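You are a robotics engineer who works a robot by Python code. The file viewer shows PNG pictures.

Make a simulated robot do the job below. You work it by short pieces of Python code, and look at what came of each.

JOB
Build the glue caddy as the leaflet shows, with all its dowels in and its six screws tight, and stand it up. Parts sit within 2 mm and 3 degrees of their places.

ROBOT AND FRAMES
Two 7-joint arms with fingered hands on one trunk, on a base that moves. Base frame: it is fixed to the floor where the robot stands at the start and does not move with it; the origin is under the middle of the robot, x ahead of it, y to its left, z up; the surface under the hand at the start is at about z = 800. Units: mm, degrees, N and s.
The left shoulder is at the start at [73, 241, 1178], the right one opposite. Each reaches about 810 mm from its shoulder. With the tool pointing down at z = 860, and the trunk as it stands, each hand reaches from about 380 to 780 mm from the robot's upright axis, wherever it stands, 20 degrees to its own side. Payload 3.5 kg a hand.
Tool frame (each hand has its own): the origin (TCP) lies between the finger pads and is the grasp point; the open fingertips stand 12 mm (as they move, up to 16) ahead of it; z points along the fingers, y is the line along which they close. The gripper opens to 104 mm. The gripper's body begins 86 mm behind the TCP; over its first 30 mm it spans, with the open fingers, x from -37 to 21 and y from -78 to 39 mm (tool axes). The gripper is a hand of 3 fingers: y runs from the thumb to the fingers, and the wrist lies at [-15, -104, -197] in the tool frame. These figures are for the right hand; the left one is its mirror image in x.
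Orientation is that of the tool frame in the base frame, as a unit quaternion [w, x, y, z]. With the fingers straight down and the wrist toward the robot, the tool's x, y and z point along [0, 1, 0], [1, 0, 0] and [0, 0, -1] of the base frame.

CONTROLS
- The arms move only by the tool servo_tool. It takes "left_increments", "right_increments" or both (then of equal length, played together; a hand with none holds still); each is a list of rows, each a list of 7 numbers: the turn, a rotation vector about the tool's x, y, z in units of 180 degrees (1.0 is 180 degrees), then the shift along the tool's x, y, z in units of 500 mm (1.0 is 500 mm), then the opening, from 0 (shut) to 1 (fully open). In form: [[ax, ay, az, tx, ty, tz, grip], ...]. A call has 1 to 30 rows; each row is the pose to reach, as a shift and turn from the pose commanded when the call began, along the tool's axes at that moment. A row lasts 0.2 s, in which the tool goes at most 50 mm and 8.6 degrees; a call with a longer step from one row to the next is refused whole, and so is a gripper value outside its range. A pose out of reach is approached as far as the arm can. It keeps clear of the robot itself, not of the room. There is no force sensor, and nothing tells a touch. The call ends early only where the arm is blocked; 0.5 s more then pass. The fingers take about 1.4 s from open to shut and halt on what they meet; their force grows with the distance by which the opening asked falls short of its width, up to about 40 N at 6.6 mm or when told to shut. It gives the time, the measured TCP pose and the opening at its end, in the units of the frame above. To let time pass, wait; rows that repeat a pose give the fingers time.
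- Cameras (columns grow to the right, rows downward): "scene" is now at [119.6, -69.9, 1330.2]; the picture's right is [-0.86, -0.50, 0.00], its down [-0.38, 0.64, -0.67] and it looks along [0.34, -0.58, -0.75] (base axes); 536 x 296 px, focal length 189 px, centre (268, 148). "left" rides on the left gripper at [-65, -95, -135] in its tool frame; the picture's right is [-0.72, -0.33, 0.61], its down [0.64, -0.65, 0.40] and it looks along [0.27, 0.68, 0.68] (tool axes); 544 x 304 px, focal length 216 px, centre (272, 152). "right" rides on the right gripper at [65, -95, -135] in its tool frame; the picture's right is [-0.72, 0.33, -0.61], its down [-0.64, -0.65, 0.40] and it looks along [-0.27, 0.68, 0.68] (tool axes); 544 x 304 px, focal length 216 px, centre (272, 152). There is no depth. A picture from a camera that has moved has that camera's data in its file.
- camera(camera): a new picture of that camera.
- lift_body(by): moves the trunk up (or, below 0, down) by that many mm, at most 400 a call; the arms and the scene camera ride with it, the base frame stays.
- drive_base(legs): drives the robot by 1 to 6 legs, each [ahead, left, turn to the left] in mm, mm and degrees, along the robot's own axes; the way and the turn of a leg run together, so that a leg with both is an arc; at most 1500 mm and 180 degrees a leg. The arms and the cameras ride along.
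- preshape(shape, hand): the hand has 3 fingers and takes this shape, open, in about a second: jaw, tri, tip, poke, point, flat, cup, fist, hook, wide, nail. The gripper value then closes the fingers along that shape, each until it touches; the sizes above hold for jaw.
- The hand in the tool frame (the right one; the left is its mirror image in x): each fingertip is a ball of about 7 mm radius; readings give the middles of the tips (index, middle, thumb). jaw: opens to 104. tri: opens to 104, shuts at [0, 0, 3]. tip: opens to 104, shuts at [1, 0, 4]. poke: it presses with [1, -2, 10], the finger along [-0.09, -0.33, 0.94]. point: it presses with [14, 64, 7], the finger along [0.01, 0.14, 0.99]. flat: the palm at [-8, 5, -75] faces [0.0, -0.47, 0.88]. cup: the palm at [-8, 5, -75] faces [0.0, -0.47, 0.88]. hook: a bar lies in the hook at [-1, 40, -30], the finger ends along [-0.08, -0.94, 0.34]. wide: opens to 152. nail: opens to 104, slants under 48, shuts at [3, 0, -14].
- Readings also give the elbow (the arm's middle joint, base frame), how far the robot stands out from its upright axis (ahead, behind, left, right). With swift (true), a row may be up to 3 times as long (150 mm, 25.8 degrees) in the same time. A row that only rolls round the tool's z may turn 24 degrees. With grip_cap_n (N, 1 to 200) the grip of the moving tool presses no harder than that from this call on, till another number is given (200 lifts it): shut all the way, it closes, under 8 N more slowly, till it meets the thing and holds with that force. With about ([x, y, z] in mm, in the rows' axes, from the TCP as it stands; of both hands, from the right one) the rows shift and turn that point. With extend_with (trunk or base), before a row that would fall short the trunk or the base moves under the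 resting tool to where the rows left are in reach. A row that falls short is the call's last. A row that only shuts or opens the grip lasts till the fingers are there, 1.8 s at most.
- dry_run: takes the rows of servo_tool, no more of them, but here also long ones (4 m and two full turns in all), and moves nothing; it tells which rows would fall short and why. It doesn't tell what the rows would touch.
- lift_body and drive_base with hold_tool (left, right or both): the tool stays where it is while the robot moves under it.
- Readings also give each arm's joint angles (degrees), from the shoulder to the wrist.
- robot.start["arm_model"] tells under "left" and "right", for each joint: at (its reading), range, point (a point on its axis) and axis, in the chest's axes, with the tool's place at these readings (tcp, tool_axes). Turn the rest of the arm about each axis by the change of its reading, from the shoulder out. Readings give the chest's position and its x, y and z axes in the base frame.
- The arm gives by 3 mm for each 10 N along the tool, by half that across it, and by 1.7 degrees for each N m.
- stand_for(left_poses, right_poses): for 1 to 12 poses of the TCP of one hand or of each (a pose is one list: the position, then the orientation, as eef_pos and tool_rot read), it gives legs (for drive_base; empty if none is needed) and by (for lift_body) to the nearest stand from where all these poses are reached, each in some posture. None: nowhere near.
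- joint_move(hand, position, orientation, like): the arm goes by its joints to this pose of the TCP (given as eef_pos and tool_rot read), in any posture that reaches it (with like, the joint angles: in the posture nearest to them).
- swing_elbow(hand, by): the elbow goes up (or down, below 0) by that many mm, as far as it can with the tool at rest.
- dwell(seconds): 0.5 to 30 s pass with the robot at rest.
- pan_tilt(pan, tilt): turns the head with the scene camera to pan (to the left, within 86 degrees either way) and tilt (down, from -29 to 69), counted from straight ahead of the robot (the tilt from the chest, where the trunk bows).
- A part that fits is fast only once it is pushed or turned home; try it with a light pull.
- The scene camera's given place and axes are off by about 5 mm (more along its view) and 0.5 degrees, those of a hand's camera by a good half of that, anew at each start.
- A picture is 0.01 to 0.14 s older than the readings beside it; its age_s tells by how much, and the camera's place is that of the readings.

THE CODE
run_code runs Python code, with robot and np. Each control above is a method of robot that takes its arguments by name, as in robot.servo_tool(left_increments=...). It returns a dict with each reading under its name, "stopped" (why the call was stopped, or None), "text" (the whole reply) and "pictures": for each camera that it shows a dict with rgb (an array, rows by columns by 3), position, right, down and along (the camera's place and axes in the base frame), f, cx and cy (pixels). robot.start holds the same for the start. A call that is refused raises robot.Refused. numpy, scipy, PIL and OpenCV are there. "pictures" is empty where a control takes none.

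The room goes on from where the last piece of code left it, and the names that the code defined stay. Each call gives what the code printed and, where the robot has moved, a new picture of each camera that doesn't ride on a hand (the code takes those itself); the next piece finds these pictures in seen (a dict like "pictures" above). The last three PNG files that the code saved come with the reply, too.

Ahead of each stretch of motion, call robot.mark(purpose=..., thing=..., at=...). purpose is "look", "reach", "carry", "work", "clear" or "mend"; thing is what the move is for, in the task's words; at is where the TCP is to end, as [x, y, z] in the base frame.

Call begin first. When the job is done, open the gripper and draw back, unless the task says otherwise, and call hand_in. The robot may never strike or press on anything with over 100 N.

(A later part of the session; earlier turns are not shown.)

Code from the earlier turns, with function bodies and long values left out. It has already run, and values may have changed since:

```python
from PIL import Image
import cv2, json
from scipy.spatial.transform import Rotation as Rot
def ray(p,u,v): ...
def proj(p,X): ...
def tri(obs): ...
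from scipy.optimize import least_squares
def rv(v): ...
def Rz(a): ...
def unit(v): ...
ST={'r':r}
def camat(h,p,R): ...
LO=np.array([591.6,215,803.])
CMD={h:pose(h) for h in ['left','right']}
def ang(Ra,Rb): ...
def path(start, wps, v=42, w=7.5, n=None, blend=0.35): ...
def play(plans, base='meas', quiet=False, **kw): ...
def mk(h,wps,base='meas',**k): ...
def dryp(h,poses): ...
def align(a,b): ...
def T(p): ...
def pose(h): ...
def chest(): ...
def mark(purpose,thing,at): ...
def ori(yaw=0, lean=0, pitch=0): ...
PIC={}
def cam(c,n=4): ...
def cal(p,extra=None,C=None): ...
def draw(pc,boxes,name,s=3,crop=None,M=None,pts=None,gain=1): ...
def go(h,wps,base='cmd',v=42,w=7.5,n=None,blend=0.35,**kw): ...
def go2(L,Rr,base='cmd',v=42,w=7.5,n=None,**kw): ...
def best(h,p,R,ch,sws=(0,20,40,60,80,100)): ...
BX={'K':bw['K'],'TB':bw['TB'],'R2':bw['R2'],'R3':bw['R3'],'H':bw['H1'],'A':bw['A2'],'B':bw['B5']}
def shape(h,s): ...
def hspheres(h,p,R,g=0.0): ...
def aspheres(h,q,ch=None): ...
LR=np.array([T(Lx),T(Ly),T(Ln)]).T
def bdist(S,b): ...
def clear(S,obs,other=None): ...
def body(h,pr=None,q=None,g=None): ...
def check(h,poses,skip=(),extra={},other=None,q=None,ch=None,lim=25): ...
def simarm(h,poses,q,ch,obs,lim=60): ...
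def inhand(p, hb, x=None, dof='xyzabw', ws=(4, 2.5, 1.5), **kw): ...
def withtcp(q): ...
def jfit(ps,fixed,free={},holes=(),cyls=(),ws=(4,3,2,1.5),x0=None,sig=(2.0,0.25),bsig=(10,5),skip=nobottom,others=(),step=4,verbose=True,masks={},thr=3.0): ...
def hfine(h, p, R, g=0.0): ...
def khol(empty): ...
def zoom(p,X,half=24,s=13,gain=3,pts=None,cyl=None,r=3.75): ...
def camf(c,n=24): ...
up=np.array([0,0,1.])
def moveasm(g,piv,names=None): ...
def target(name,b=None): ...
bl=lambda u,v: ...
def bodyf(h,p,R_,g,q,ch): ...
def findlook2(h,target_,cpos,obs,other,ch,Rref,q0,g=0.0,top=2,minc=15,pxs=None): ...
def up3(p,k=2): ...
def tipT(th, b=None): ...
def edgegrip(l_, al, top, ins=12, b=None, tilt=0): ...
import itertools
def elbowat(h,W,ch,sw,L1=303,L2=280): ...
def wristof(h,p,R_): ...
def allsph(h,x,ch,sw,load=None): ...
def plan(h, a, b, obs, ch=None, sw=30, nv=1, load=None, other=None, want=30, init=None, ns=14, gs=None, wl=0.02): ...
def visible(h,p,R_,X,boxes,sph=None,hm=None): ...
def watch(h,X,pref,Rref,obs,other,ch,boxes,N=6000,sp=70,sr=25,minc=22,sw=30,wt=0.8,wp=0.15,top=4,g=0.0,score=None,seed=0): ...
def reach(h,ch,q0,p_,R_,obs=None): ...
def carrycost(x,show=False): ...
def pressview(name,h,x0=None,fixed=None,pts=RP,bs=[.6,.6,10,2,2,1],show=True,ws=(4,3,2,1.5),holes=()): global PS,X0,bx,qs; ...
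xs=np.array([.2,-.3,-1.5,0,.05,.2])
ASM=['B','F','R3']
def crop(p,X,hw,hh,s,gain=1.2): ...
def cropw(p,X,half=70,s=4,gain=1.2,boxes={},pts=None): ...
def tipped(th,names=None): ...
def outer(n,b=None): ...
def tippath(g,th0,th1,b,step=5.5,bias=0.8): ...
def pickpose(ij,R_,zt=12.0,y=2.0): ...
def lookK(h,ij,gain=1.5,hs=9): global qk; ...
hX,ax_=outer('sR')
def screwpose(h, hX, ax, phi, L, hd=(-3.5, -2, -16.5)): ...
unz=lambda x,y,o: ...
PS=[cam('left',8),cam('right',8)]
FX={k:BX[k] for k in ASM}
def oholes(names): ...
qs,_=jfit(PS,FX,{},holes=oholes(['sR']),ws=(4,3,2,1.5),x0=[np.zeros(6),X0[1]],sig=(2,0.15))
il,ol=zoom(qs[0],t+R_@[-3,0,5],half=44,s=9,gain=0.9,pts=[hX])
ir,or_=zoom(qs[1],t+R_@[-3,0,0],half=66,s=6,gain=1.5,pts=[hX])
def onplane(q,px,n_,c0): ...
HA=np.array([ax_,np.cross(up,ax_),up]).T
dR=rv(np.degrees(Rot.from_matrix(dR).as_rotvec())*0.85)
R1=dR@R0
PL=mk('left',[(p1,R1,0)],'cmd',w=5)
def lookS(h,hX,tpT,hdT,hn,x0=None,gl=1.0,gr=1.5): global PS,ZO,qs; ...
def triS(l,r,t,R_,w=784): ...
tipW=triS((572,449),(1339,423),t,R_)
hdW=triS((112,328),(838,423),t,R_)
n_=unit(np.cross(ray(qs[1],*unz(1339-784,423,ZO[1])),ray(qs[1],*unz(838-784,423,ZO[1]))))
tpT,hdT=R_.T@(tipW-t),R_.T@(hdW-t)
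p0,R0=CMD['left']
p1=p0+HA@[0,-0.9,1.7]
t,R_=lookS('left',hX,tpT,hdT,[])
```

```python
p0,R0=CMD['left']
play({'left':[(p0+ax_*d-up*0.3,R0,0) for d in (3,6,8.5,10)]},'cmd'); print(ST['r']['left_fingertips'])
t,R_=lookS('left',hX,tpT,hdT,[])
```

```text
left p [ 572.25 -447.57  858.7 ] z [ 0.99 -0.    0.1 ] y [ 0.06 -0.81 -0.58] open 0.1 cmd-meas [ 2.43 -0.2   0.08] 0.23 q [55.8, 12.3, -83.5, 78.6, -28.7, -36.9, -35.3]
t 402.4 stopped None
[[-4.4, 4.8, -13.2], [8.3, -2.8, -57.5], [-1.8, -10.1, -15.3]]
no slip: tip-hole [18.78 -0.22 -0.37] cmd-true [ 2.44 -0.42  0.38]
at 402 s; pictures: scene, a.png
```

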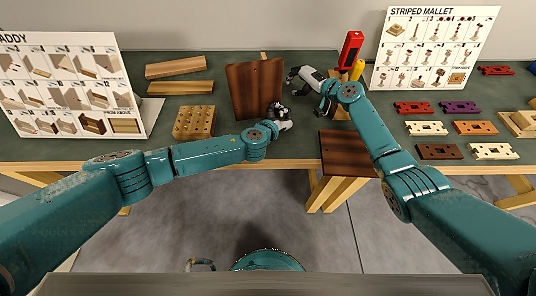

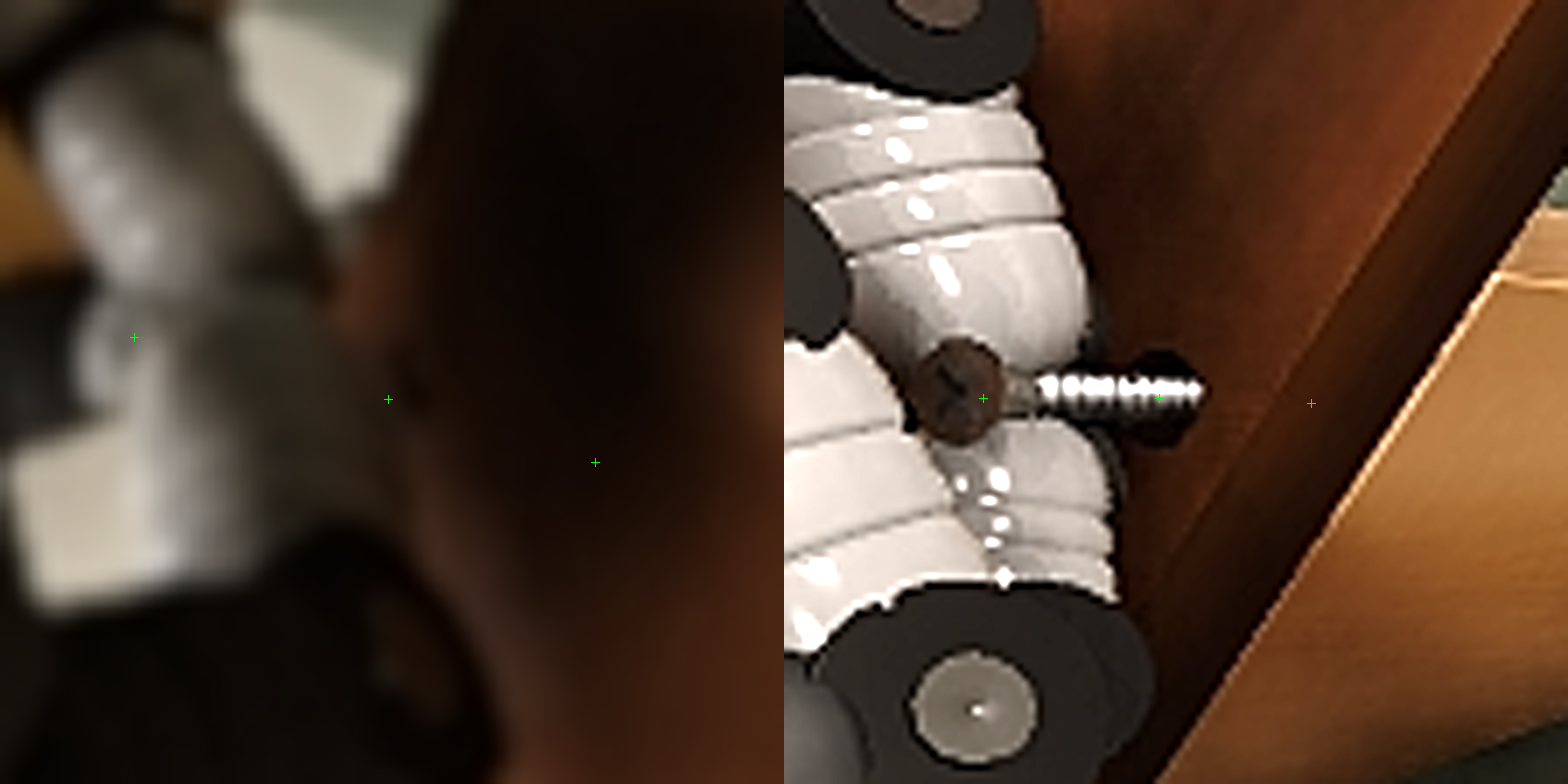

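```python
p0,R0=CMD['left']
mark('clear','screw',p0-ax_*40)
play({'left':[(p0-ax_*2.2,R0,0.0),(p0-ax_*2.2,R0,0.24),(p0-ax_*2.2,R0,0.24)]},'cmd',quiet=True,grip_cap_n=200); print(ST['r']['left_fingertips'])
go('left',[(p0-ax_*38+up*4,R0,0.24)],v=20)
t,R_=lookS('left',hX,tpT,hdT,['sR'])
Image.fromarray(zoom(qs[1],hX-ax_*10,half=32,s=14,gain=1.8,pts=[hX,hX-ax_*20,hX-ax_*22])[0]).save('a.png'); PIC['r58']=PS[1]
pp=[cal(PIC['l55']),cal(PIC['l53']),cal(PIC['r13']),cal(PIC['s55'],xs),cal(PIC['s47'],xs)]
bD=(np.array([683,-668,978.]),np.eye(3),(36,40,144))
Image.fromarray(np.hstack([cropw(p,bD[0],55,3,boxes={'d':bD}) for p in pp])).save('b.png')
```

```text
[[-1.8, 20.0, -14.9], [9.3, -3.9, -48.2], [-2.1, -19.7, -14.6]]
left p [ 536.9  -456.08  862.9 ] z [0.99 0.   0.1 ] y [ 0.06 -0.81 -0.58] open 25.5 cmd-meas [ 0.65  0.26 -0.12] 0.2 q [53.3, 13.5, -84.4, 86.4, -29.0, -43.4, -37.7]
t 405.2 stopped None
no slip: tip-hole [-17.71   0.27   2.69] cmd-true [ 0.91 -0.85  1.33]
at 405 s; pictures: scene, a.png, b.png
```

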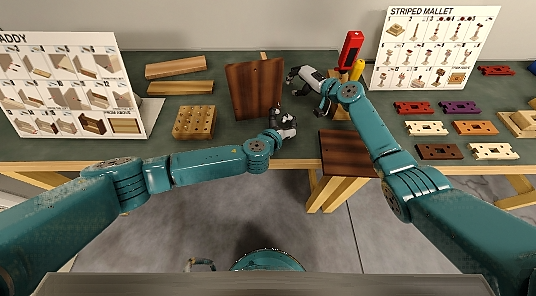

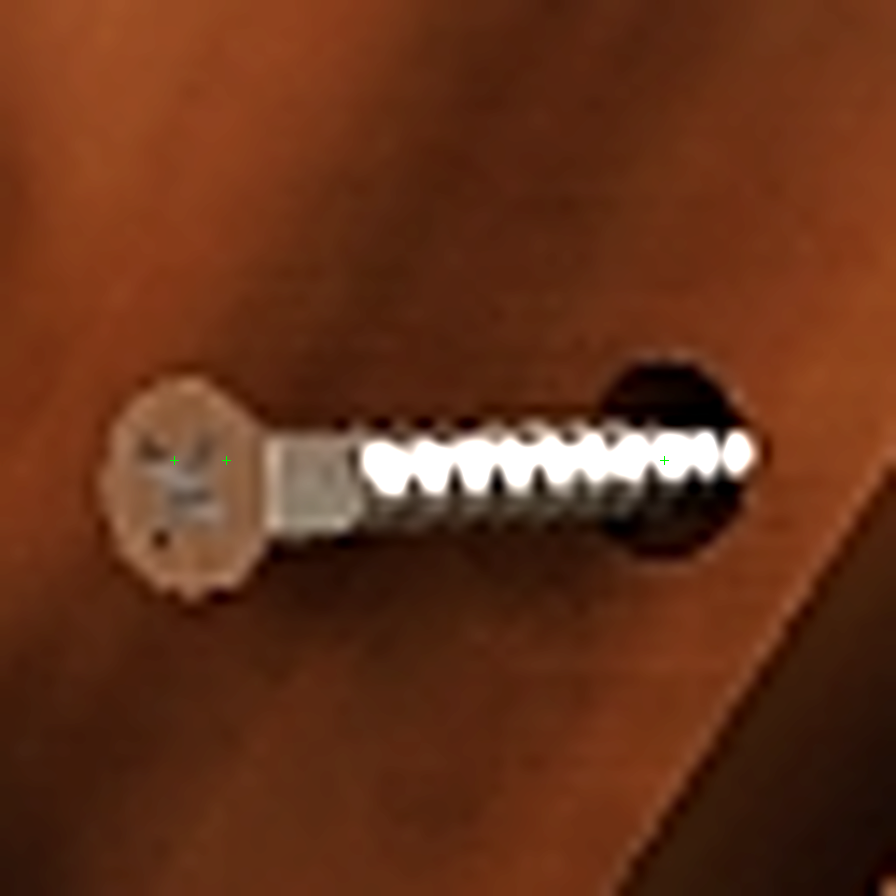

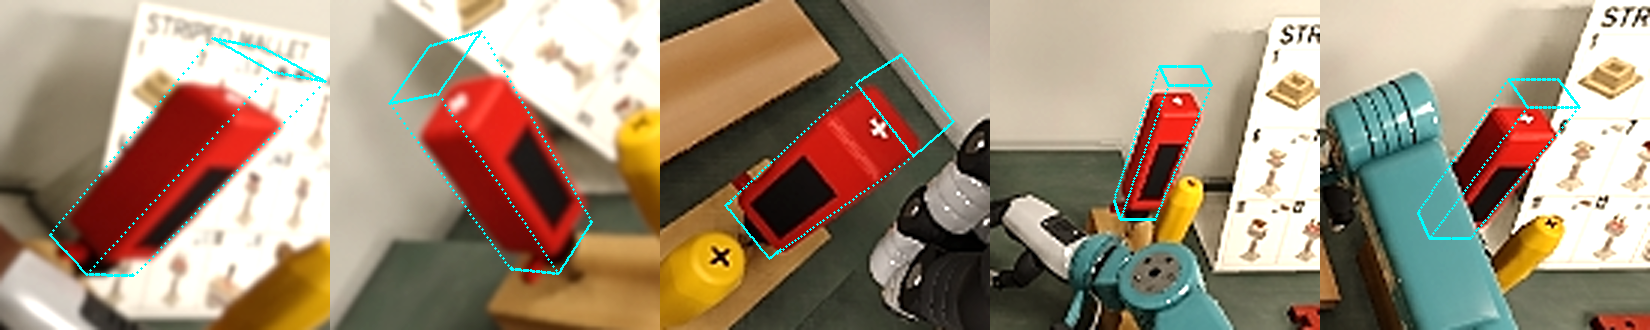

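```python
def redmask(p,X,rad=70):
    im=p['rgb'].astype(float); m=(im[...,0]>2.3*im[...,1]+12)&(im[...,0]>2.3*im[...,2]+12)&(im[...,0]>55)
    n,lab,st,cen=cv2.connectedComponentsWithStats(m.astype(np.uint8)); uv=proj(p,X)
    k=1+int(np.argmax([st[i,4]*(np.linalg.norm(cen[i]-uv)<rad) for i in range(1,n)])); return lab==k
def hullpts(c,R_,d,r=4):
    o=[]
    for s in itertools.product((-1,1),repeat=3):
        s=np.array(s); b=s*(np.array(d)/2-r)
        for e in ([1,0,0],[0,1,0],[0,0,1],[.71,.71,0],[.71,0,.71],[0,.71,.71]): o.append(c+R_@(b+s*r*np.array(e)))
    return np.array(o)
def sdist(poly,P_):
    poly=cv2.convexHull(poly.astype(np.float32))[:,0].astype(float); e=np.roll(poly,-1,0)-poly; n=np.c_[e[:,1],-e[:,0]]; L=np.linalg.norm(n,axis=1); k=L>1e-6; n=n[k]/L[k,None]; a=poly[k]
    n*=np.sign(((a-poly.mean(0))*n).sum(1))[:,None]; return ((P_[:,None]-a[None])*n[None]).sum(2).max(1)
def outline(m):
    m2=cv2.morphologyEx(m.astype(np.uint8),cv2.MORPH_CLOSE,np.ones((3,3),np.uint8)); c=max(cv2.findContours(m2,cv2.RETR_EXTERNAL,cv2.CHAIN_APPROX_NONE)[0],key=len); return c[:,0].astype(float)
OL=[outline(redmask(p,np.array([683,-668,975.]))) for p in pp[:4]]
def un(x): return (np.array([x[0],x[1],(x[2]+x[3])/2]),rv([x[7],x[8],x[6]]),(x[4],x[5],x[2]-x[3]))
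def f(x):
    H_=hullpts(*un(x)); return np.r_[np.concatenate([sdist(proj(p,H_),o)+0.5 for p,o in zip(pp,OL)]),x[6:]*0.5]
s=least_squares(f,[683,-668,1030,910,36,40,0,0,0],loss='cauchy',f_scale=0.8,diff_step=1e-4,x_scale=1,jac=lambda x:(lambda f0:np.array([(f(x+np.eye(9)[k]*.1)-f0)/.1 for k in range(9)]).T)(f(x))); print(s.x.round(1)); bD=un(s.x)
Image.fromarray(np.hstack([cropw(p,bD[0]-[0,0,25],55,3,boxes={'d':bD},pts=[np.array([*bD[0][:2],869.6])]) for p in pp])).save('b.png')
```

```text
[ 682.  -669.2 1024.6  915.    35.5   41.8    0.9   -0.2    0.2]
at 405 s; pictures: b.png
```

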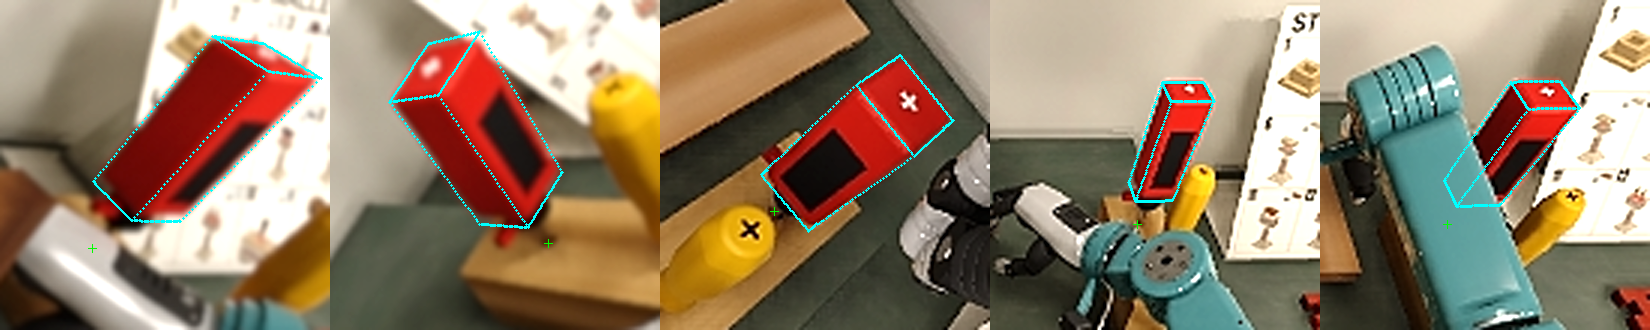

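```python
DRV0=(np.array([682,-669.2,969.8]),Rz(0.9),(36,42,110))
def statics():
    return {'table':(np.array([673,-60,785.]),np.eye(3),(602,1372,30.4)),'wall':(np.array([1030,-300,1200.]),np.eye(3),(100,3000,2000)),
      'leaflet':(T(LO)+LR@[214,152,-3],LR,(432,306,8)),'leafbase':(np.array([558,200,802.]),np.eye(3),(196,430,4)),'strut':(np.array([620,200,900.]),np.eye(3),(60,290,200)),
      'Kp':(BX['K'][0]+[0,0,7],BX['K'][1],(120,120,49)),'TB':BX['TB'],'yellow':(np.array([594,-670,936.]),np.eye(3),(32,32,135)),'red':(np.array([682,-667,948.]),np.eye(3),(38,50,156)),
      'leaf2':(np.array([780,-960,900.]),np.eye(3),(200,380,280))}
ST0={**statics(),'A':BX['A'],'H':BX['H'],'R2':BX['R2']}; obsU={**ST0,**{k:BX[k] for k in ASM}}
RDv=ori(0.9); gD=np.array([682,-669.2,968.])+RDv@[1.0,0,0]*1.0
preD=(gD+up*78,RDv,0.65)
ch2=chest()
wr=plan('right',(*CMD['right'],0.25),preD,obsU,ch2,sw=35,nv=2,want=30,other=body('left'),init=[(np.array([650,-520,960.]),ori(25,5,25),0.4),(np.array([670,-600,1065.]),ori(8,0,8),0.6)])
PR=mk('right',wr,'cmd'); qq=check('right',PR,lim=40); simarm('right',[(gD,RDv,.4),(gD+up*70,RDv,.4)],qq,ch2,obsU); dryp('right',PR+[(gD+up*40,RDv,.6),(gD,RDv,.6)])
hdS=hX-ax_*21.4-up*0.9
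def drivepose(hd,ax,phi,L,tip=(0,0,130),h='right'): return screwpose(h,hd,ax,phi,L,hd=tip)
for phi in (35,60):
    dp=drivepose(hdS,ax_,phi,0); bq=best('right',*dp,ch2,sws=(20,40,60)); print(phi,dp[0].round(0),{k:round(v) for k,v in clear(hspheres('right',*dp,0.4),obsU).items() if v<50},bq[:3])
dp=drivepose(hdS,ax_,35,0); qd=best('right',*dp,ch2,sws=(40,))[0][2]
LDd=np.array([[0,0,z,27] for z in(-35,-10,15,40)]+[[0,0,65,16],[25,0,62,10],[0,0,90,5],[0,0,105,5]],float)
othR=np.vstack([hspheres('right',*dp,0.4),aspheres('right',qd,ch2),np.c_[dp[0]+LDd[:,:3]@dp[1].T,LDd[:,3]]])
Xs=np.array([hX,hdS,hdS-ax_*15])
W=watch('left',Xs,np.array([500,-350,900.]),ori(-60,-10,30),obsU,othR,ch2,[BX['B']],wt=0.7,wp=0.3,sr=35,top=3,g=0.25,minc=25,sw=50,score=lambda c:max(0,140-np.linalg.norm(c['position']-hX))*1.5)
for w in W: reach('left',ch2,ST['r']['left_joint angles'],*w,ST0)
```

```text
via [([641.0, -515.0, 959.0], 3), ([676.0, -603.0, 1071.0], 0)] viol 0.1
right rows 9 ikerr 0.0 jmargin 32 q [ 85.  11. -18.  43.  21. -80.   3.] elbow [ 318. -695. 1139.] {'yellow': (29, 0), 'red': (19, 8)}
 n 2 err 0.0 jm 34 [ 84.  11. -18.  44.  21. -80.   3.] sw 21 elbow [ 317. -695. 1134.] {'yellow': (16, 0), 'red': (3, 0)}
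every row is in reach
right fingertips at the last pose, as now bent (base frame): [[406.0, -873.0, 964.0], [400.0, -889.0, 964.0], [366.0, -864.0, 965.0]]
35 [ 424. -474.  857.] {'table': 17, 'A': 20} [(25, 20, array([   0.,   19.,  -26.,  119.,   34.,  -36., -140.])), (25, 40, array([  11.,   33.,  -41.,  119.,   16.,  -28., -109.])), (25, 60, array([ 27.,  43., -63., 119., -10., -27., -70.]))]
60 [ 424. -474.  857.] {'table': 5} [(21, 20, array([   6.,   20.,  -35.,  123.,    5.,  -51., -133.])), (21, 40, array([  18.,   32.,  -51.,  123.,   -1.,  -50., -110.])), (21, 60, array([ 37.,  40., -73., 123.,  -8., -52., -86.]))]
232 tcp [ 555. -519.  901.] z [ 0.82 -0.4  -0.4 ] y [-0.36 -0.91  0.19] cam [ 451. -378.  881.] dist 125 turn 75
232 tcp [ 549. -512.  911.] z [ 0.83 -0.46 -0.31] y [-0.38 -0.88  0.28] cam [ 448. -374.  869.] dist 128 turn 76
233 tcp [ 561. -517.  918.] z [ 0.9  -0.32 -0.31] y [-0.26 -0.94  0.23] cam [ 442. -393.  880.] dist 126 turn 77
  q [ 71.  15. -89.  75.  15.   0. -16.] jm 38 err 0.0 elbow [ 291. -116. 1045.] {}
  q [ 62.  17. -79.  76.   4.   6. -13.] jm 40 err 0.0 elbow [ 270. -106. 1013.] {}
  q [ 59.  13. -73.  79.  -1.  -7. -16.] jm 36 err 0.0 elbow [ 261. -123.  997.] {}
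at 405 s; pictures: scene
```

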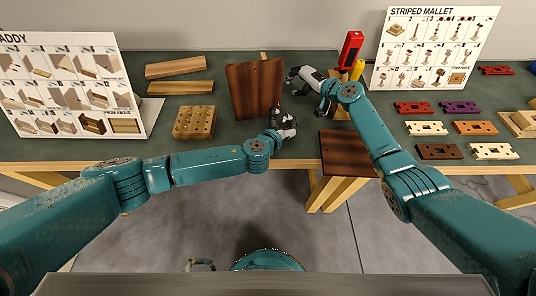

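```python
for l0,al in ((5,-45),(5,-55),(-15,-45)):
    g_=edgegrip(l0,al,'fingers',ins=14); pre_=(g_[0]+up*42,g_[1],0.3)
    print(l0,al,g_[0].round(0),'palm clear',bdist(hfine('left',*g_,0.2)[[6,13,19]+list(range(20,33))],BX['B']).round(0))
    q_=reach('left',ch2,ST['r']['left_joint angles'],*pre_[:2],ST0)
    simarm('left',[(*tipT(-t_)(*g_),0) for t_ in range(0,91,6)],q_,ch2,{'A':BX['A'],'Kp':ST0['Kp']})
    c=camat('left',*g_); print('  hole px',proj(c,hdS).round(0),round(np.linalg.norm(c['position']-hdS)),visible('left',*g_,[hdS,hdS-ax_*20],None)[0])
```

```text
5 -45 [ 565. -366.  996.] palm clear [ 43.  28.  25.  38.  23.  44.  28.  53.  38.  65.  53.  57.  79. 115. 132. 124.]
  q [ 134.   20. -146.  101.    7.  -18. -171.] jm 1 err 9.3 elbow [ 276.  -78. 1330.] {}
 n 16 err 193.3 jm 1 [  97.  -22. -146.  112.   24. -114. -171.] sw 131 elbow [ 298. -294. 1154.] {}
  hole px [335. 267.] 313 [ True  True]
5 -55 [ 565. -366.  996.] palm clear [ 35.  20.  17.  28.  11.  32.  16.  40.  27.  53.  43.  48.  72. 108. 123. 114.]
  q [ 131.   23. -146.  103.  -11.  -21. -152.] jm 1 err 0.0 elbow [ 278.  -65. 1317.] {}
 n 16 err 73.0 jm 1 [  33.  -10. -146.    3.  -71. -111. -171.] sw -57 elbow [ 128. -233.  906.] {}
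  hole px [315. 277.] 314 [False False]
-15 -45 [ 569. -386.  996.] palm clear [ 43.  28.  25.  38.  23.  44.  28.  53.  37.  65.  51.  54.  73. 107. 132. 124.]
  q [ 134.   16. -146.   99.   11.  -18. -171.] jm 1 err 7.3 elbow [ 280. -100. 1333.] {}
 n 16 err 189.7 jm 1 [  94.  -22. -146.  107.   20. -114. -171.] sw 128 elbow [ 295. -294. 1137.] {}
  hole px [321. 272.] 305 [False  True]
at 405 s; pictures: none, as the robot has not moved
```

```python
g_=edgegrip(5,-47,'fingers',ins=14); pre_=(g_[0]+up*42,g_[1],0.3); qL=np.array(ST['r']['left_joint angles']); print(qL,best('left',*g_,ch2,sws=(20,40,60)))
a=(*CMD['left'],0.24)
for via in ([(np.array([470,-380,900.]),ori(-65,0,40),.3),(np.array([500,-340,1030.]),ori(-20,-20,10),.3)],[(np.array([470,-360,900.]),ori(-60,0,25),.3),(np.array([480,-320,990.]),ori(0,-25,10),.3)],[(np.array([480,-380,940.]),ori(-45,-5,30),.3)]):
    P_=path(a,via+[pre_]); q_=simarm('left',P_,qL,ch2,obsU,lim=40); simarm('left',[(*tipT(-t_)(*g_),0) for t_ in range(0,91,6)],q_,ch2,{'A':BX['A'],'Kp':ST0['Kp']})
print(np.degrees(Rot.from_matrix(pre_[1]@a[1].T).as_rotvec()),ang(a[1],pre_[1]))
```

```text
[ 53.3  13.5 -84.4  86.4 -29.  -43.4 -37.7] [(44, 40, array([ 53.,  22., -37., 100.,  34., -65.,  75.])), (44, 60, array([ 65.,  32., -56., 100.,  39., -56.,  89.])), (32, 20, array([ 45.,   9., -22., 100.,  27., -73.,  60.])), (23, 60, array([  65.,   32.,  -56.,  100., -141.,   56.,  -91.])), (18, 40, array([  53.,   22.,  -37.,  100., -146.,   65., -105.])), (11, 20, array([  45.,    9.,  -22.,  100., -153.,   73., -120.]))]
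 n 29 err 0.0 jm 32 [ 75.  34. -62. 101.  45. -57.  94.] sw 67 elbow [ 273.  -17. 1090.] {'table': (30, 0), 'B': (34, 28)}
 n 16 err 0.0 jm 19 [  30.   17.  -91.   62. -122.  -85.  153.] sw 61 elbow [ 136. -106.  907.] {}
 n 28 err 0.0 jm 22 [ 54.  15. -29. 101.  33. -75.  69.] sw 31 elbow [254. -99. 994.] {'table': (31, 0), 'B': (34, 27)}
 n 16 err 0.0 jm 10 [ -1. -13.  -5.  62. -35.  75.  19.] sw -33 elbow [   6. -232.  888.] {}
 n 27 err 0.0 jm 32 [ 51.  11. -24. 102.  30. -78.  64.] sw 23 elbow [ 249. -122.  982.] {'table': (30, 0), 'B': (30, 24)}
 n 16 err 0.0 jm 13 [ -1. -10.  -8.  62. -30.  74.  17.] sw -28 elbow [   7. -222.  886.] {}
[138.48 -82.81 -72.82] 177.0231257227806
at 405 s; pictures: none, as the robot has not moved
```

```python
via=[(np.array([478,-378,935.]),ori(-53,-3,33),.3),(pre_[0]+[-25,12,14],rv(np.degrees(Rot.from_matrix(ori(-53,-3,33)@pre_[1].T).as_rotvec())*0.25)@pre_[1],.3)]
PL=mk('left',via+[pre_],'cmd',w=8.2); q_=simarm('left',PL,qL,ch2,obsU,lim=40); simarm('left',[(*tipT(-t_)(*g_),0) for t_ in range(0,91,6)],q_,ch2,{'A':BX['A']})
PR=mk('right',wr,'cmd',n=16)
mark('reach','cordless driver',gD)
play({'left':PL,'right':PR},'cmd')
shape('left','jaw')
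PS=[cam('left'),cam('right')]; PIC['r59']=PS[1]
Image.fromarray(np.vstack([draw(cal(PS[0]),FX,None,2),draw(cal(PS[1]),{'d':DRV0},None,2)])).save('a.png')
```

```text
n 25 err 0.0 jm 34 [ 55.  18. -32. 101.  34. -73.  72.] sw 34 elbow [ 256.  -88. 1001.] {'table': (31, 0), 'B': (34, 24)}
 n 16 err 0.0 jm 8 [ -1. -14.  -2.  62. -37.  76.  20.] sw -35 elbow [   6. -237.  889.] {}
left p [ 565.53 -366.77 1037.5 ] z [ 0.15 -0.71 -0.68] y [ 0.98  0.21 -0.  ] open 30.5 cmd-meas [-0.69  0.65  0.7 ] 0.18 q [55.7, 18.1, -32.3, 101.2, 34.8, -72.9, 72.3]
right p [ 681.5  -667.82 1047.3 ] z [ 0.  0. -1.] y [1.   0.02 0.  ] open 68.4 cmd-meas [ 0.49 -0.38 -1.3 ] 0.42 q [85.8, 11.9, -21.8, 42.4, 24.2, -79.3, 4.1]
t 410.7 stopped None
jaw 95.0 [[-5.5, 59.3, 2.1], [10.7, 51.0, 4.8], [-1.2, -58.4, 1.8]]
at 412 s; pictures: scene, a.png
```

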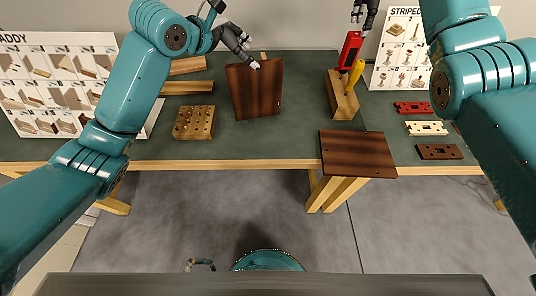

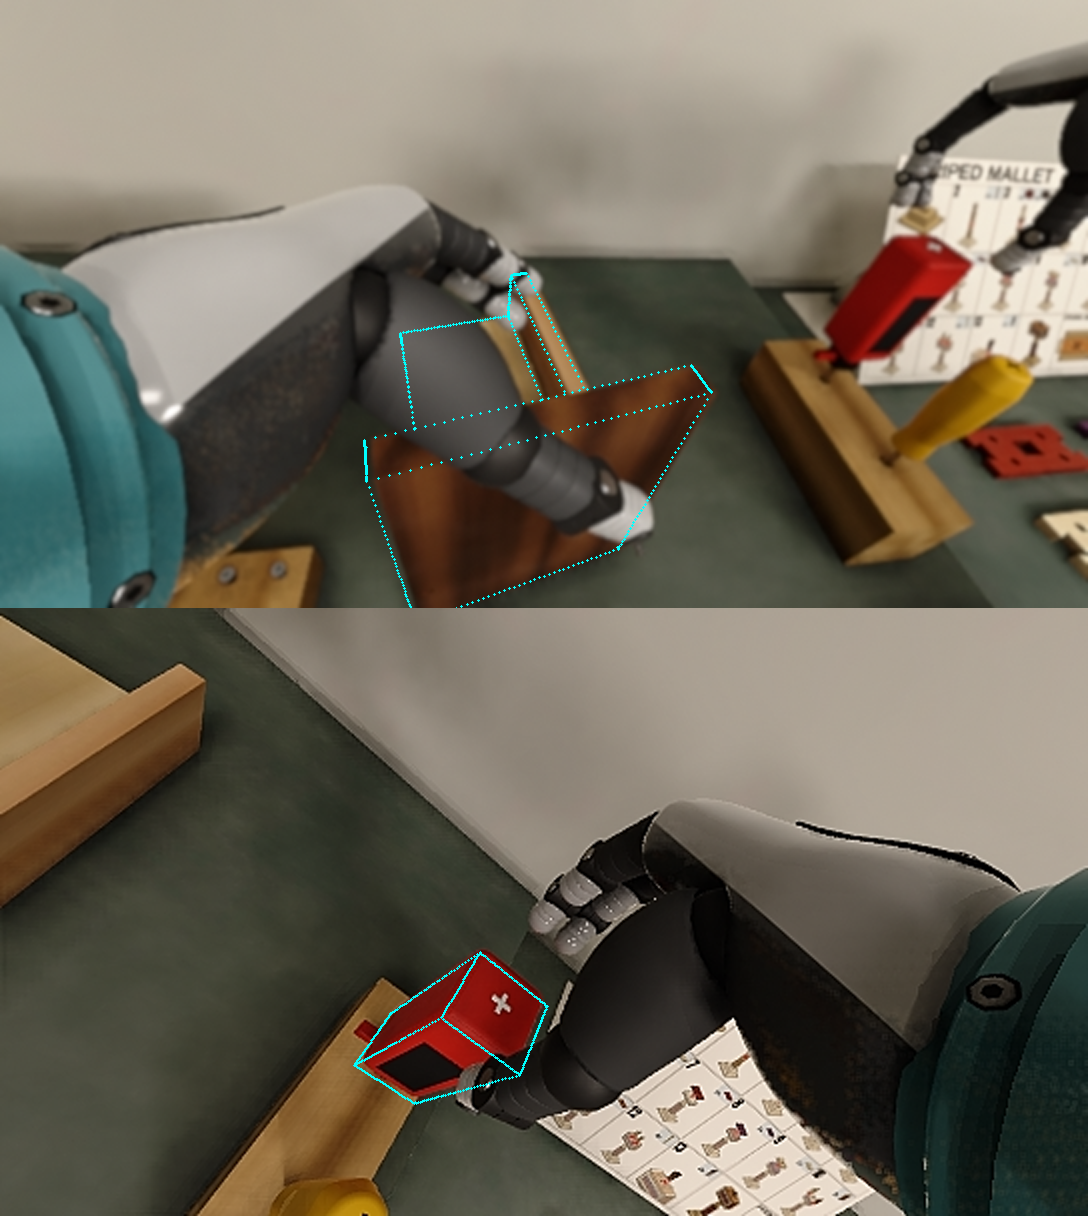

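```python
go2([(g_[0]+up*18,g_[1],0.5),(g_[0],g_[1],0.36)],[(gD+up*30,RDv,0.62),(gD,RDv,0.56)],v=16)
PS=[cam('left'),cam('right'),cam('scene')]; print(ST['r']['right_fingertips'])
Image.fromarray(np.hstack([cropw(cal(PS[0]),np.array([682,-669,1010.]),60,6),cropw(cal(PS[2],xs),np.array([682,-669,1010.]),40,9)])).save('b.png'); draw(cal(PS[1]),{'d':DRV0},'a.png',2,gain=1.4)
```

```text
left p [ 566.48 -365.1   996.1 ] z [ 0.15 -0.71 -0.68] y [ 0.98  0.21 -0.  ] open 37.2 cmd-meas [-1.64 -1.01  0.1 ] 0.15 q [50.7, 18.5, -33.2, 99.8, 32.6, -67.3, 70.7]
right p [ 681.87 -668.75  967.8 ] z [ 0.  0. -1.] y [1.   0.02 0.  ] open 59.1 cmd-meas [0.12 0.55 0.2 ] 0.35 q [76.4, 12.5, -21.6, 45.1, 23.4, -72.5, 4.7]
t 413.3 stopped None
[[5.5, 35.7, 4.5], [-10.4, 36.8, 4.1], [0.5, -36.4, 2.6]]
at 413 s; pictures: scene, b.png, a.png
```

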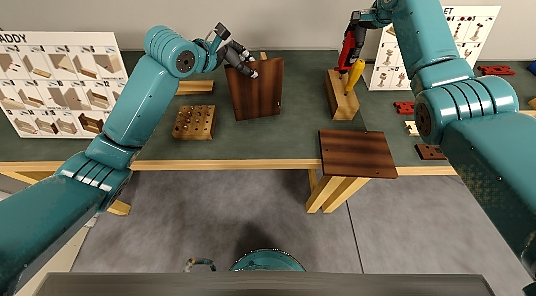

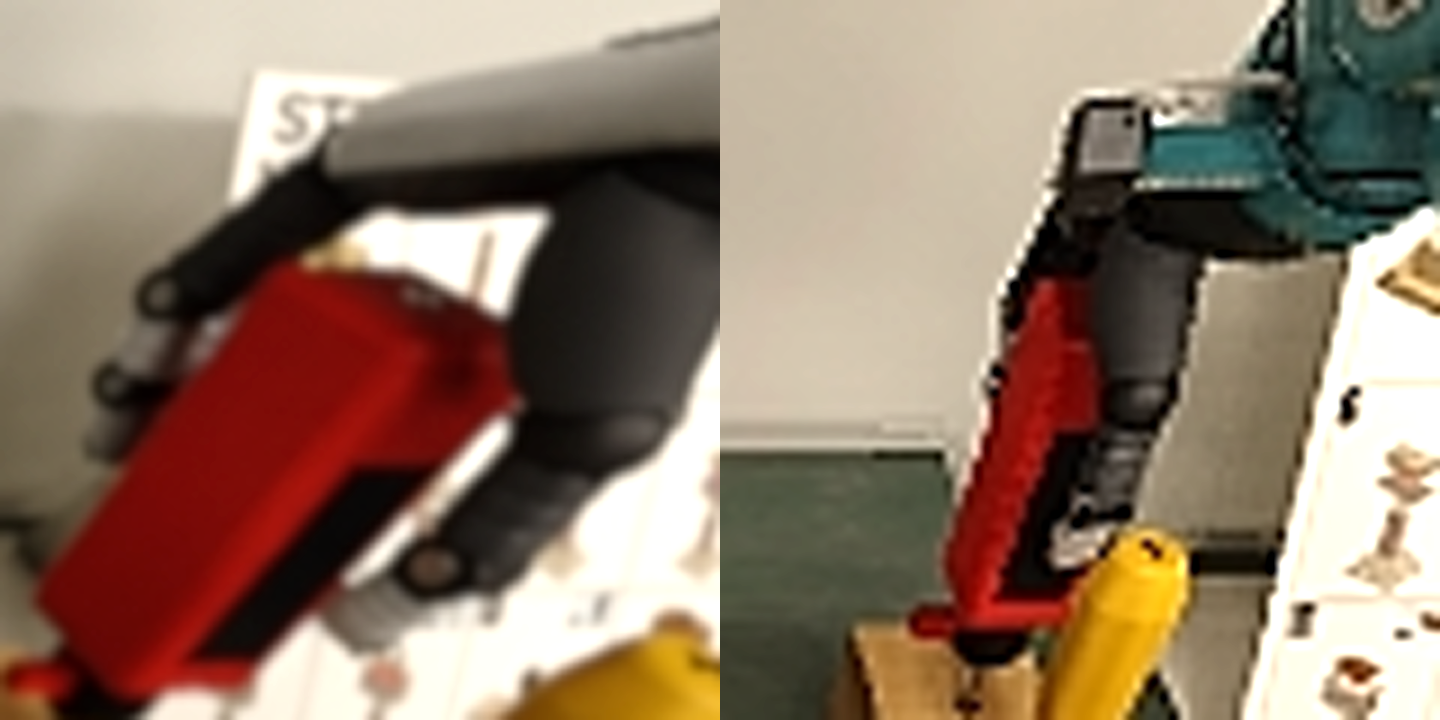

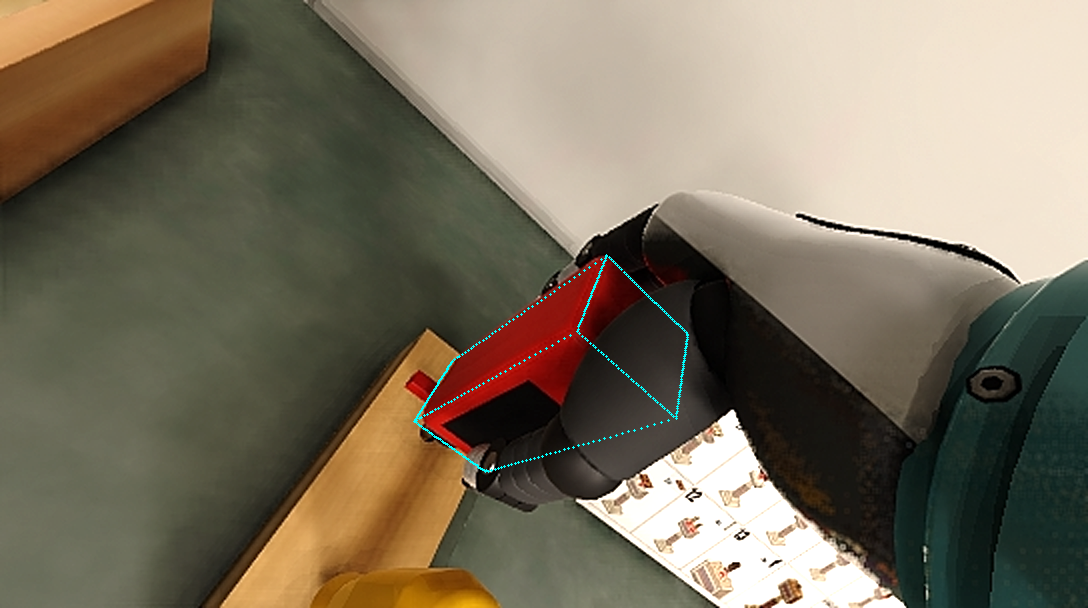

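```python
gD=gD-up*8
go('right',[(gD,RDv,0.5)],n=2)
play({'left':[(*CMD['left'],0.0)],'right':[(*CMD['right'],0.0)]},'cmd',grip_cap_n=40); print(ST['r']['left_fingertips'],ST['r']['right_fingertips'])
PS=[cam('left'),cam('right'),cam('scene')]
Image.fromarray(np.hstack([cropw(cal(PS[0]),np.array([682,-669,980.]),60,6,boxes={'d':DRV0}),cropw(cal(PS[2],xs),np.array([682,-669,980.]),40,9)])).save('b.png'); draw(cal(PS[1]),{'d':DRV0},'a.png',2,gain=1.4)
```

```text
right p [ 681.37 -668.3   960.4 ] z [ 0.  0. -1.] y [1.   0.02 0.  ] open 51.3 cmd-meas [ 0.62  0.1  -0.4 ] 0.35 q [75.5, 12.5, -21.6, 45.2, 23.3, -71.7, 4.8]
t 414.3 stopped None
left p [ 566.78 -365.31  995.6 ] z [ 0.16 -0.71 -0.68] y [ 0.98  0.22 -0.  ] open 7.6 cmd-meas [-1.94 -0.81  0.6 ] 0.27 q [50.7, 18.4, -33.3, 99.9, 32.1, -67.4, 70.9]
right p [ 681.57 -668.01  960.6 ] z [ 0.  0. -1.] y [1.   0.02 0.  ] open 30.4 cmd-meas [ 0.41 -0.19 -0.6 ] 0.35 q [75.6, 12.4, -21.6, 45.1, 23.3, -71.8, 4.8]
t 416.5 stopped None
[[-6.3, 11.6, 4.2], [9.7, 12.3, 4.2], [-0.8, -14.5, 3.2]] [[4.0, 25.1, 2.9], [-11.0, 24.7, 4.8], [0.7, -24.8, 2.7]]
at 417 s; pictures: scene, b.png, a.png
```

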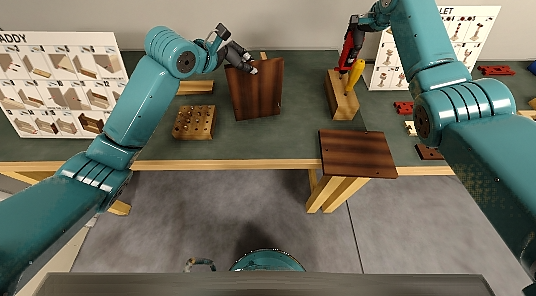

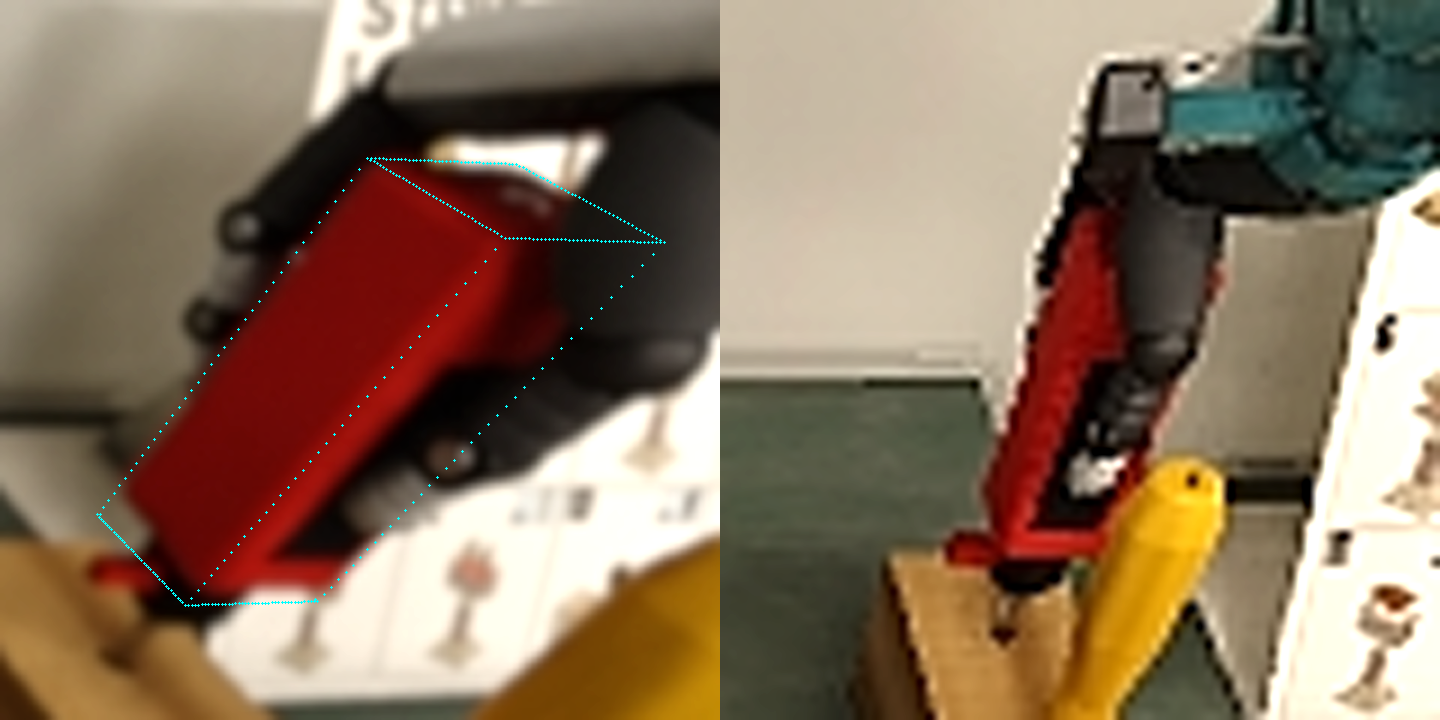

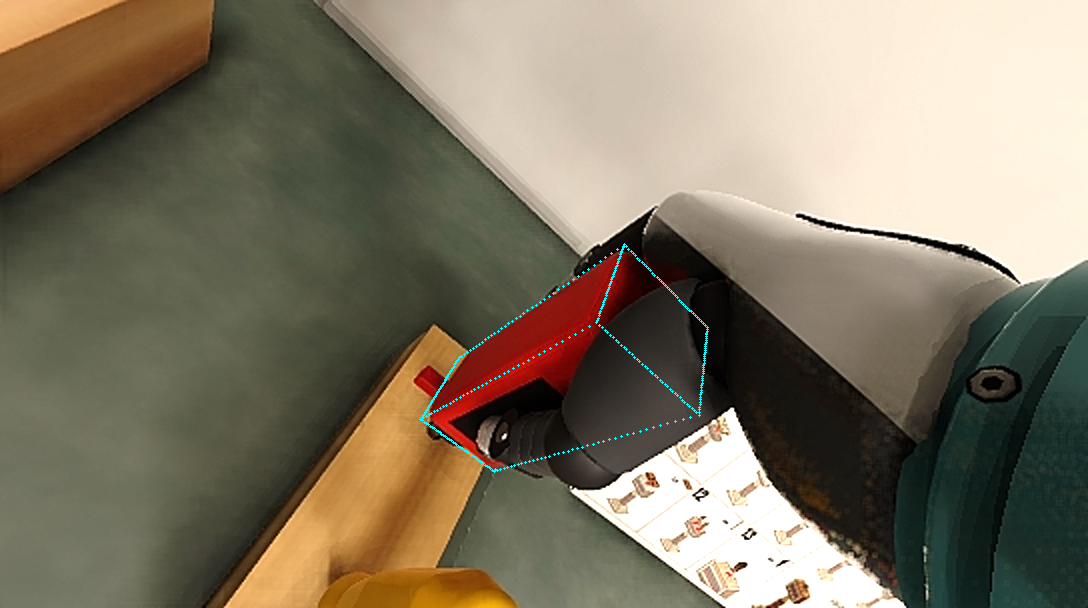

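```python
t,R_=pose('right'); DRVpick=(CMD['right'][0].copy(),CMD['right'][1].copy(),t.copy(),R_.copy())
hbD=(R_.T@(DRV0[0]-t),R_.T@DRV0[1],DRV0[2]); PIC['r60']=PS[1]; PIC['l60']=PS[0]
mark('carry','cordless driver',drivepose(hdS,ax_,35,0)[0])
p0,R0=CMD['right']
play({'right':[(p0+up*d,R0,0) for d in (5,15,28,42,56,68,75)]},'cmd')
PS=[cam('left',8),cam('right',8),cam('scene',8)]; PIC['l61'],PIC['r61'],PIC['s61']=PS
X=np.array([682,-669,965.])
Image.fromarray(np.hstack([cropw(cal(PS[0]),X,40,7,gain=1.1),cropw(cal(PS[1]),X,40,7,gain=1.5),cropw(cal(PS[2],xs),X,28,10)])).save('a.png')
```

```text
right p [ 681.49 -669.44 1034.6 ] z [ 0.  0. -1.] y [1.   0.02 0.  ] open 30.0 cmd-meas [0.49 1.24 0.4 ] 0.42 q [83.5, 12.0, -21.1, 44.4, 23.6, -79.1, 4.3]
t 418.8 stopped None
at 419 s; pictures: scene, a.png
```

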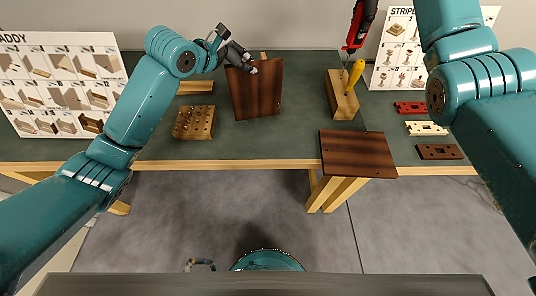

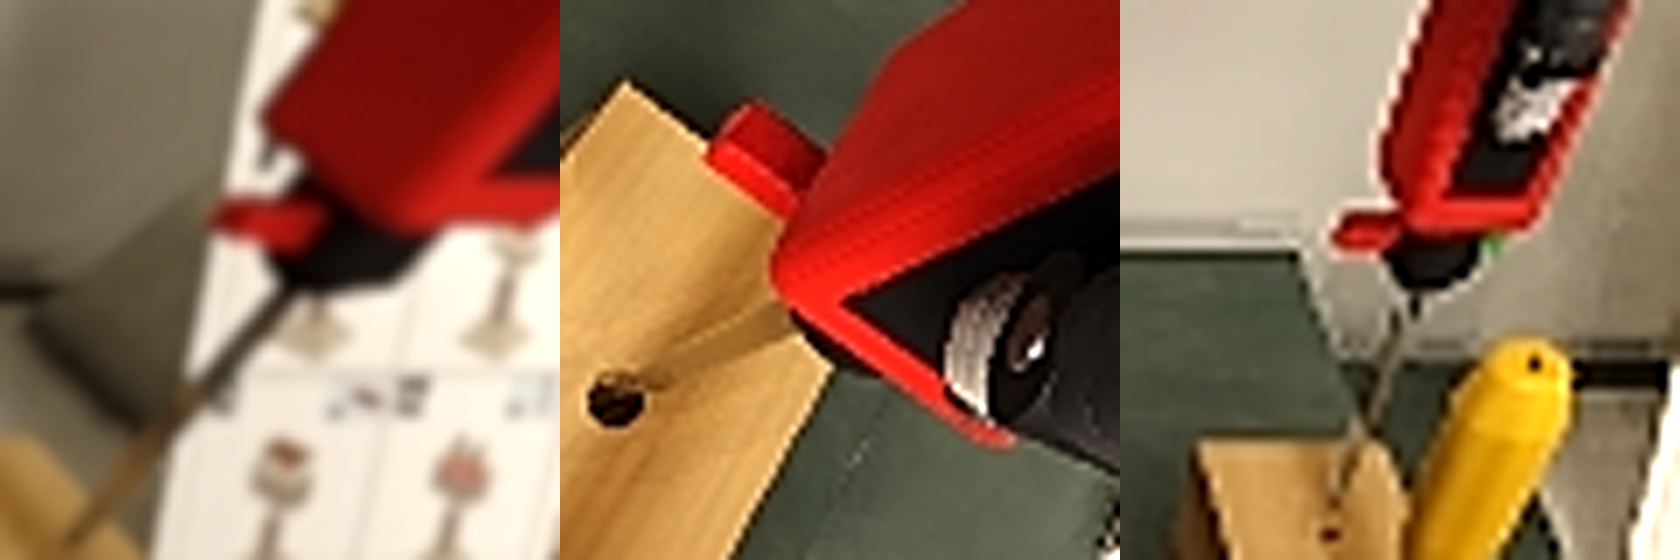

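```python
X=np.array([682,-669,890.]); qs3=[withtcp(cal(PS[0])),withtcp(cal(PS[1])),cal(PS[2],xs)]
Z=[zoom(q,X,half=16,s=17,gain=1.2,pts=[np.array([682,-669.2,z]) for z in (869.6,880,890)]) for q in qs3]; ZO=[z[1] for z in Z]; print(ZO)
Image.fromarray(np.hstack([z[0] for z in Z])).save('a.png')
```

```text
[(415, 153, 17), (182, 207, 17), (324, 57, 17)]
at 419 s; pictures: a.png
```

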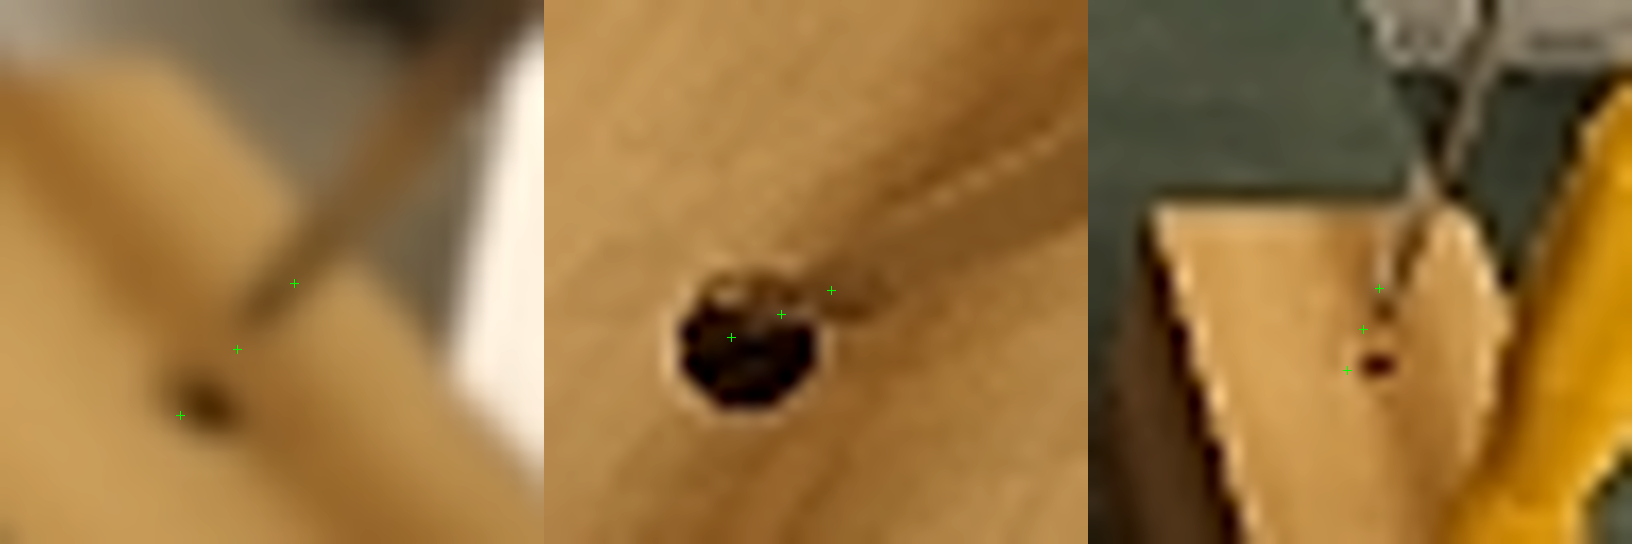

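```python
Xh=tri([(qs3[0],*unz(203,403,ZO[0])),(qs3[1],*unz(748-544,340,ZO[1])),(qs3[2],*unz(1377-1088,362,ZO[2]))]); print(Xh); HOLE_D=Xh[0]
Xt=tri([(qs3[0],*unz(240,328,ZO[0])),(qs3[1],*unz(790-544,305,ZO[1])),(qs3[2],*unz(1380-1088,318,ZO[2]))]); t,R_=qs3[1]['tcp']; print(Xt,R_.T@(Xt[0]-t))
hb2,q_,bb=inhand(PS[1],hbD,ws=(3,2,1.5),prior=(2,2,2,2,2,2)); print(hb2[0].round(1),hb2[1].round(3),hb2[0]+hb2[1]@[0,0,-162])
tipD=np.array([-1.5,0,153.])
LDd=np.array([[0,0,z,28] for z in(-40,-15,10,30)]+[[0,0,55,16],[28,0,52,10]]+[[0,0,z,4] for z in (80,100,120,135,150)],float)
dp=drivepose(hdS,ax_,38,15,tip=tipD); obsD={k:v for k,v in obsU.items() if k!='red'}
a=(CMD['right'][0]+up*8,CMD['right'][1],0.3)
wr=plan('right',a,(*dp,0.3),obsD,ch2,sw=30,nv=2,load=LDd,other=body('left'),want=35,init=[(np.array([590,-575,1050.]),ori(10,0,15),.3),(np.array([420,-520,950.]),rv(np.degrees(Rot.from_matrix(RDv@dp[1].T).as_rotvec())*0.3)@dp[1],.3)])
wr=[(w[0],w[1],0) for w in [a]+wr]; PR=mk('right',wr,'cmd'); qq=check('right',PR,skip=('red',),lim=40); dryp('right',PR)
print([round(min(clear(np.c_[x[0]+LDd[:,:3]@x[1].T,LDd[:,3]],obsD,body('left')).values())) for x in PR], ang(a[1],dp[1]))
```

```text
(array([ 681.96, -672.03,  871.4 ]), [array([0.6, 0.1]), array([1.2, 0.8]), array([-0.8,  0.1])])
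(array([ 682.76, -670.26,  881.81]), [array([0.7, 0.2]), array([1. , 0.2]), array([-0.6,  0.1])]) [ -2.66   1.55 150.89]
fit [ 682.89 -671.02 1042.97] turn [-1.2  -1.    1.57] dx [ 1.14 -1.68  1.06 -1.14 -1.11  0.61] sd [1.4  1.01 1.84 1.22 1.63 0.99] n [14] med [0.17]
[ -2.9   1.5 -10.3] [[ 0.01  1.    0.03]
 [ 1.   -0.01 -0.02]
 [-0.02  0.03 -1.  ]] [ -6.84   4.48 151.64]
via [([621.0, -560.0, 1068.0], 1), ([416.0, -521.0, 942.0], 1)] viol 0.1
right rows 24 ikerr 0.0 jmargin 6 q [ 39.  50. -82. 126. -28. -36. -48.] elbow [ 133. -858.  997.] {'table': (26, 23)}
every row is in reach
right fingertips at the last pose, as now bent (base frame): [[190.0, -574.0, 838.0], [192.0, -564.0, 849.0], [184.0, -609.0, 873.0]]
[22, 35, 52, 68, 71, 71, 67, 61, 56, 53, 52, 52, 54, 57, 62, 68, 76, 75, 69, 59, 49, 37, 29, 24] 151.5516802808193
at 419 s; pictures: scene
```

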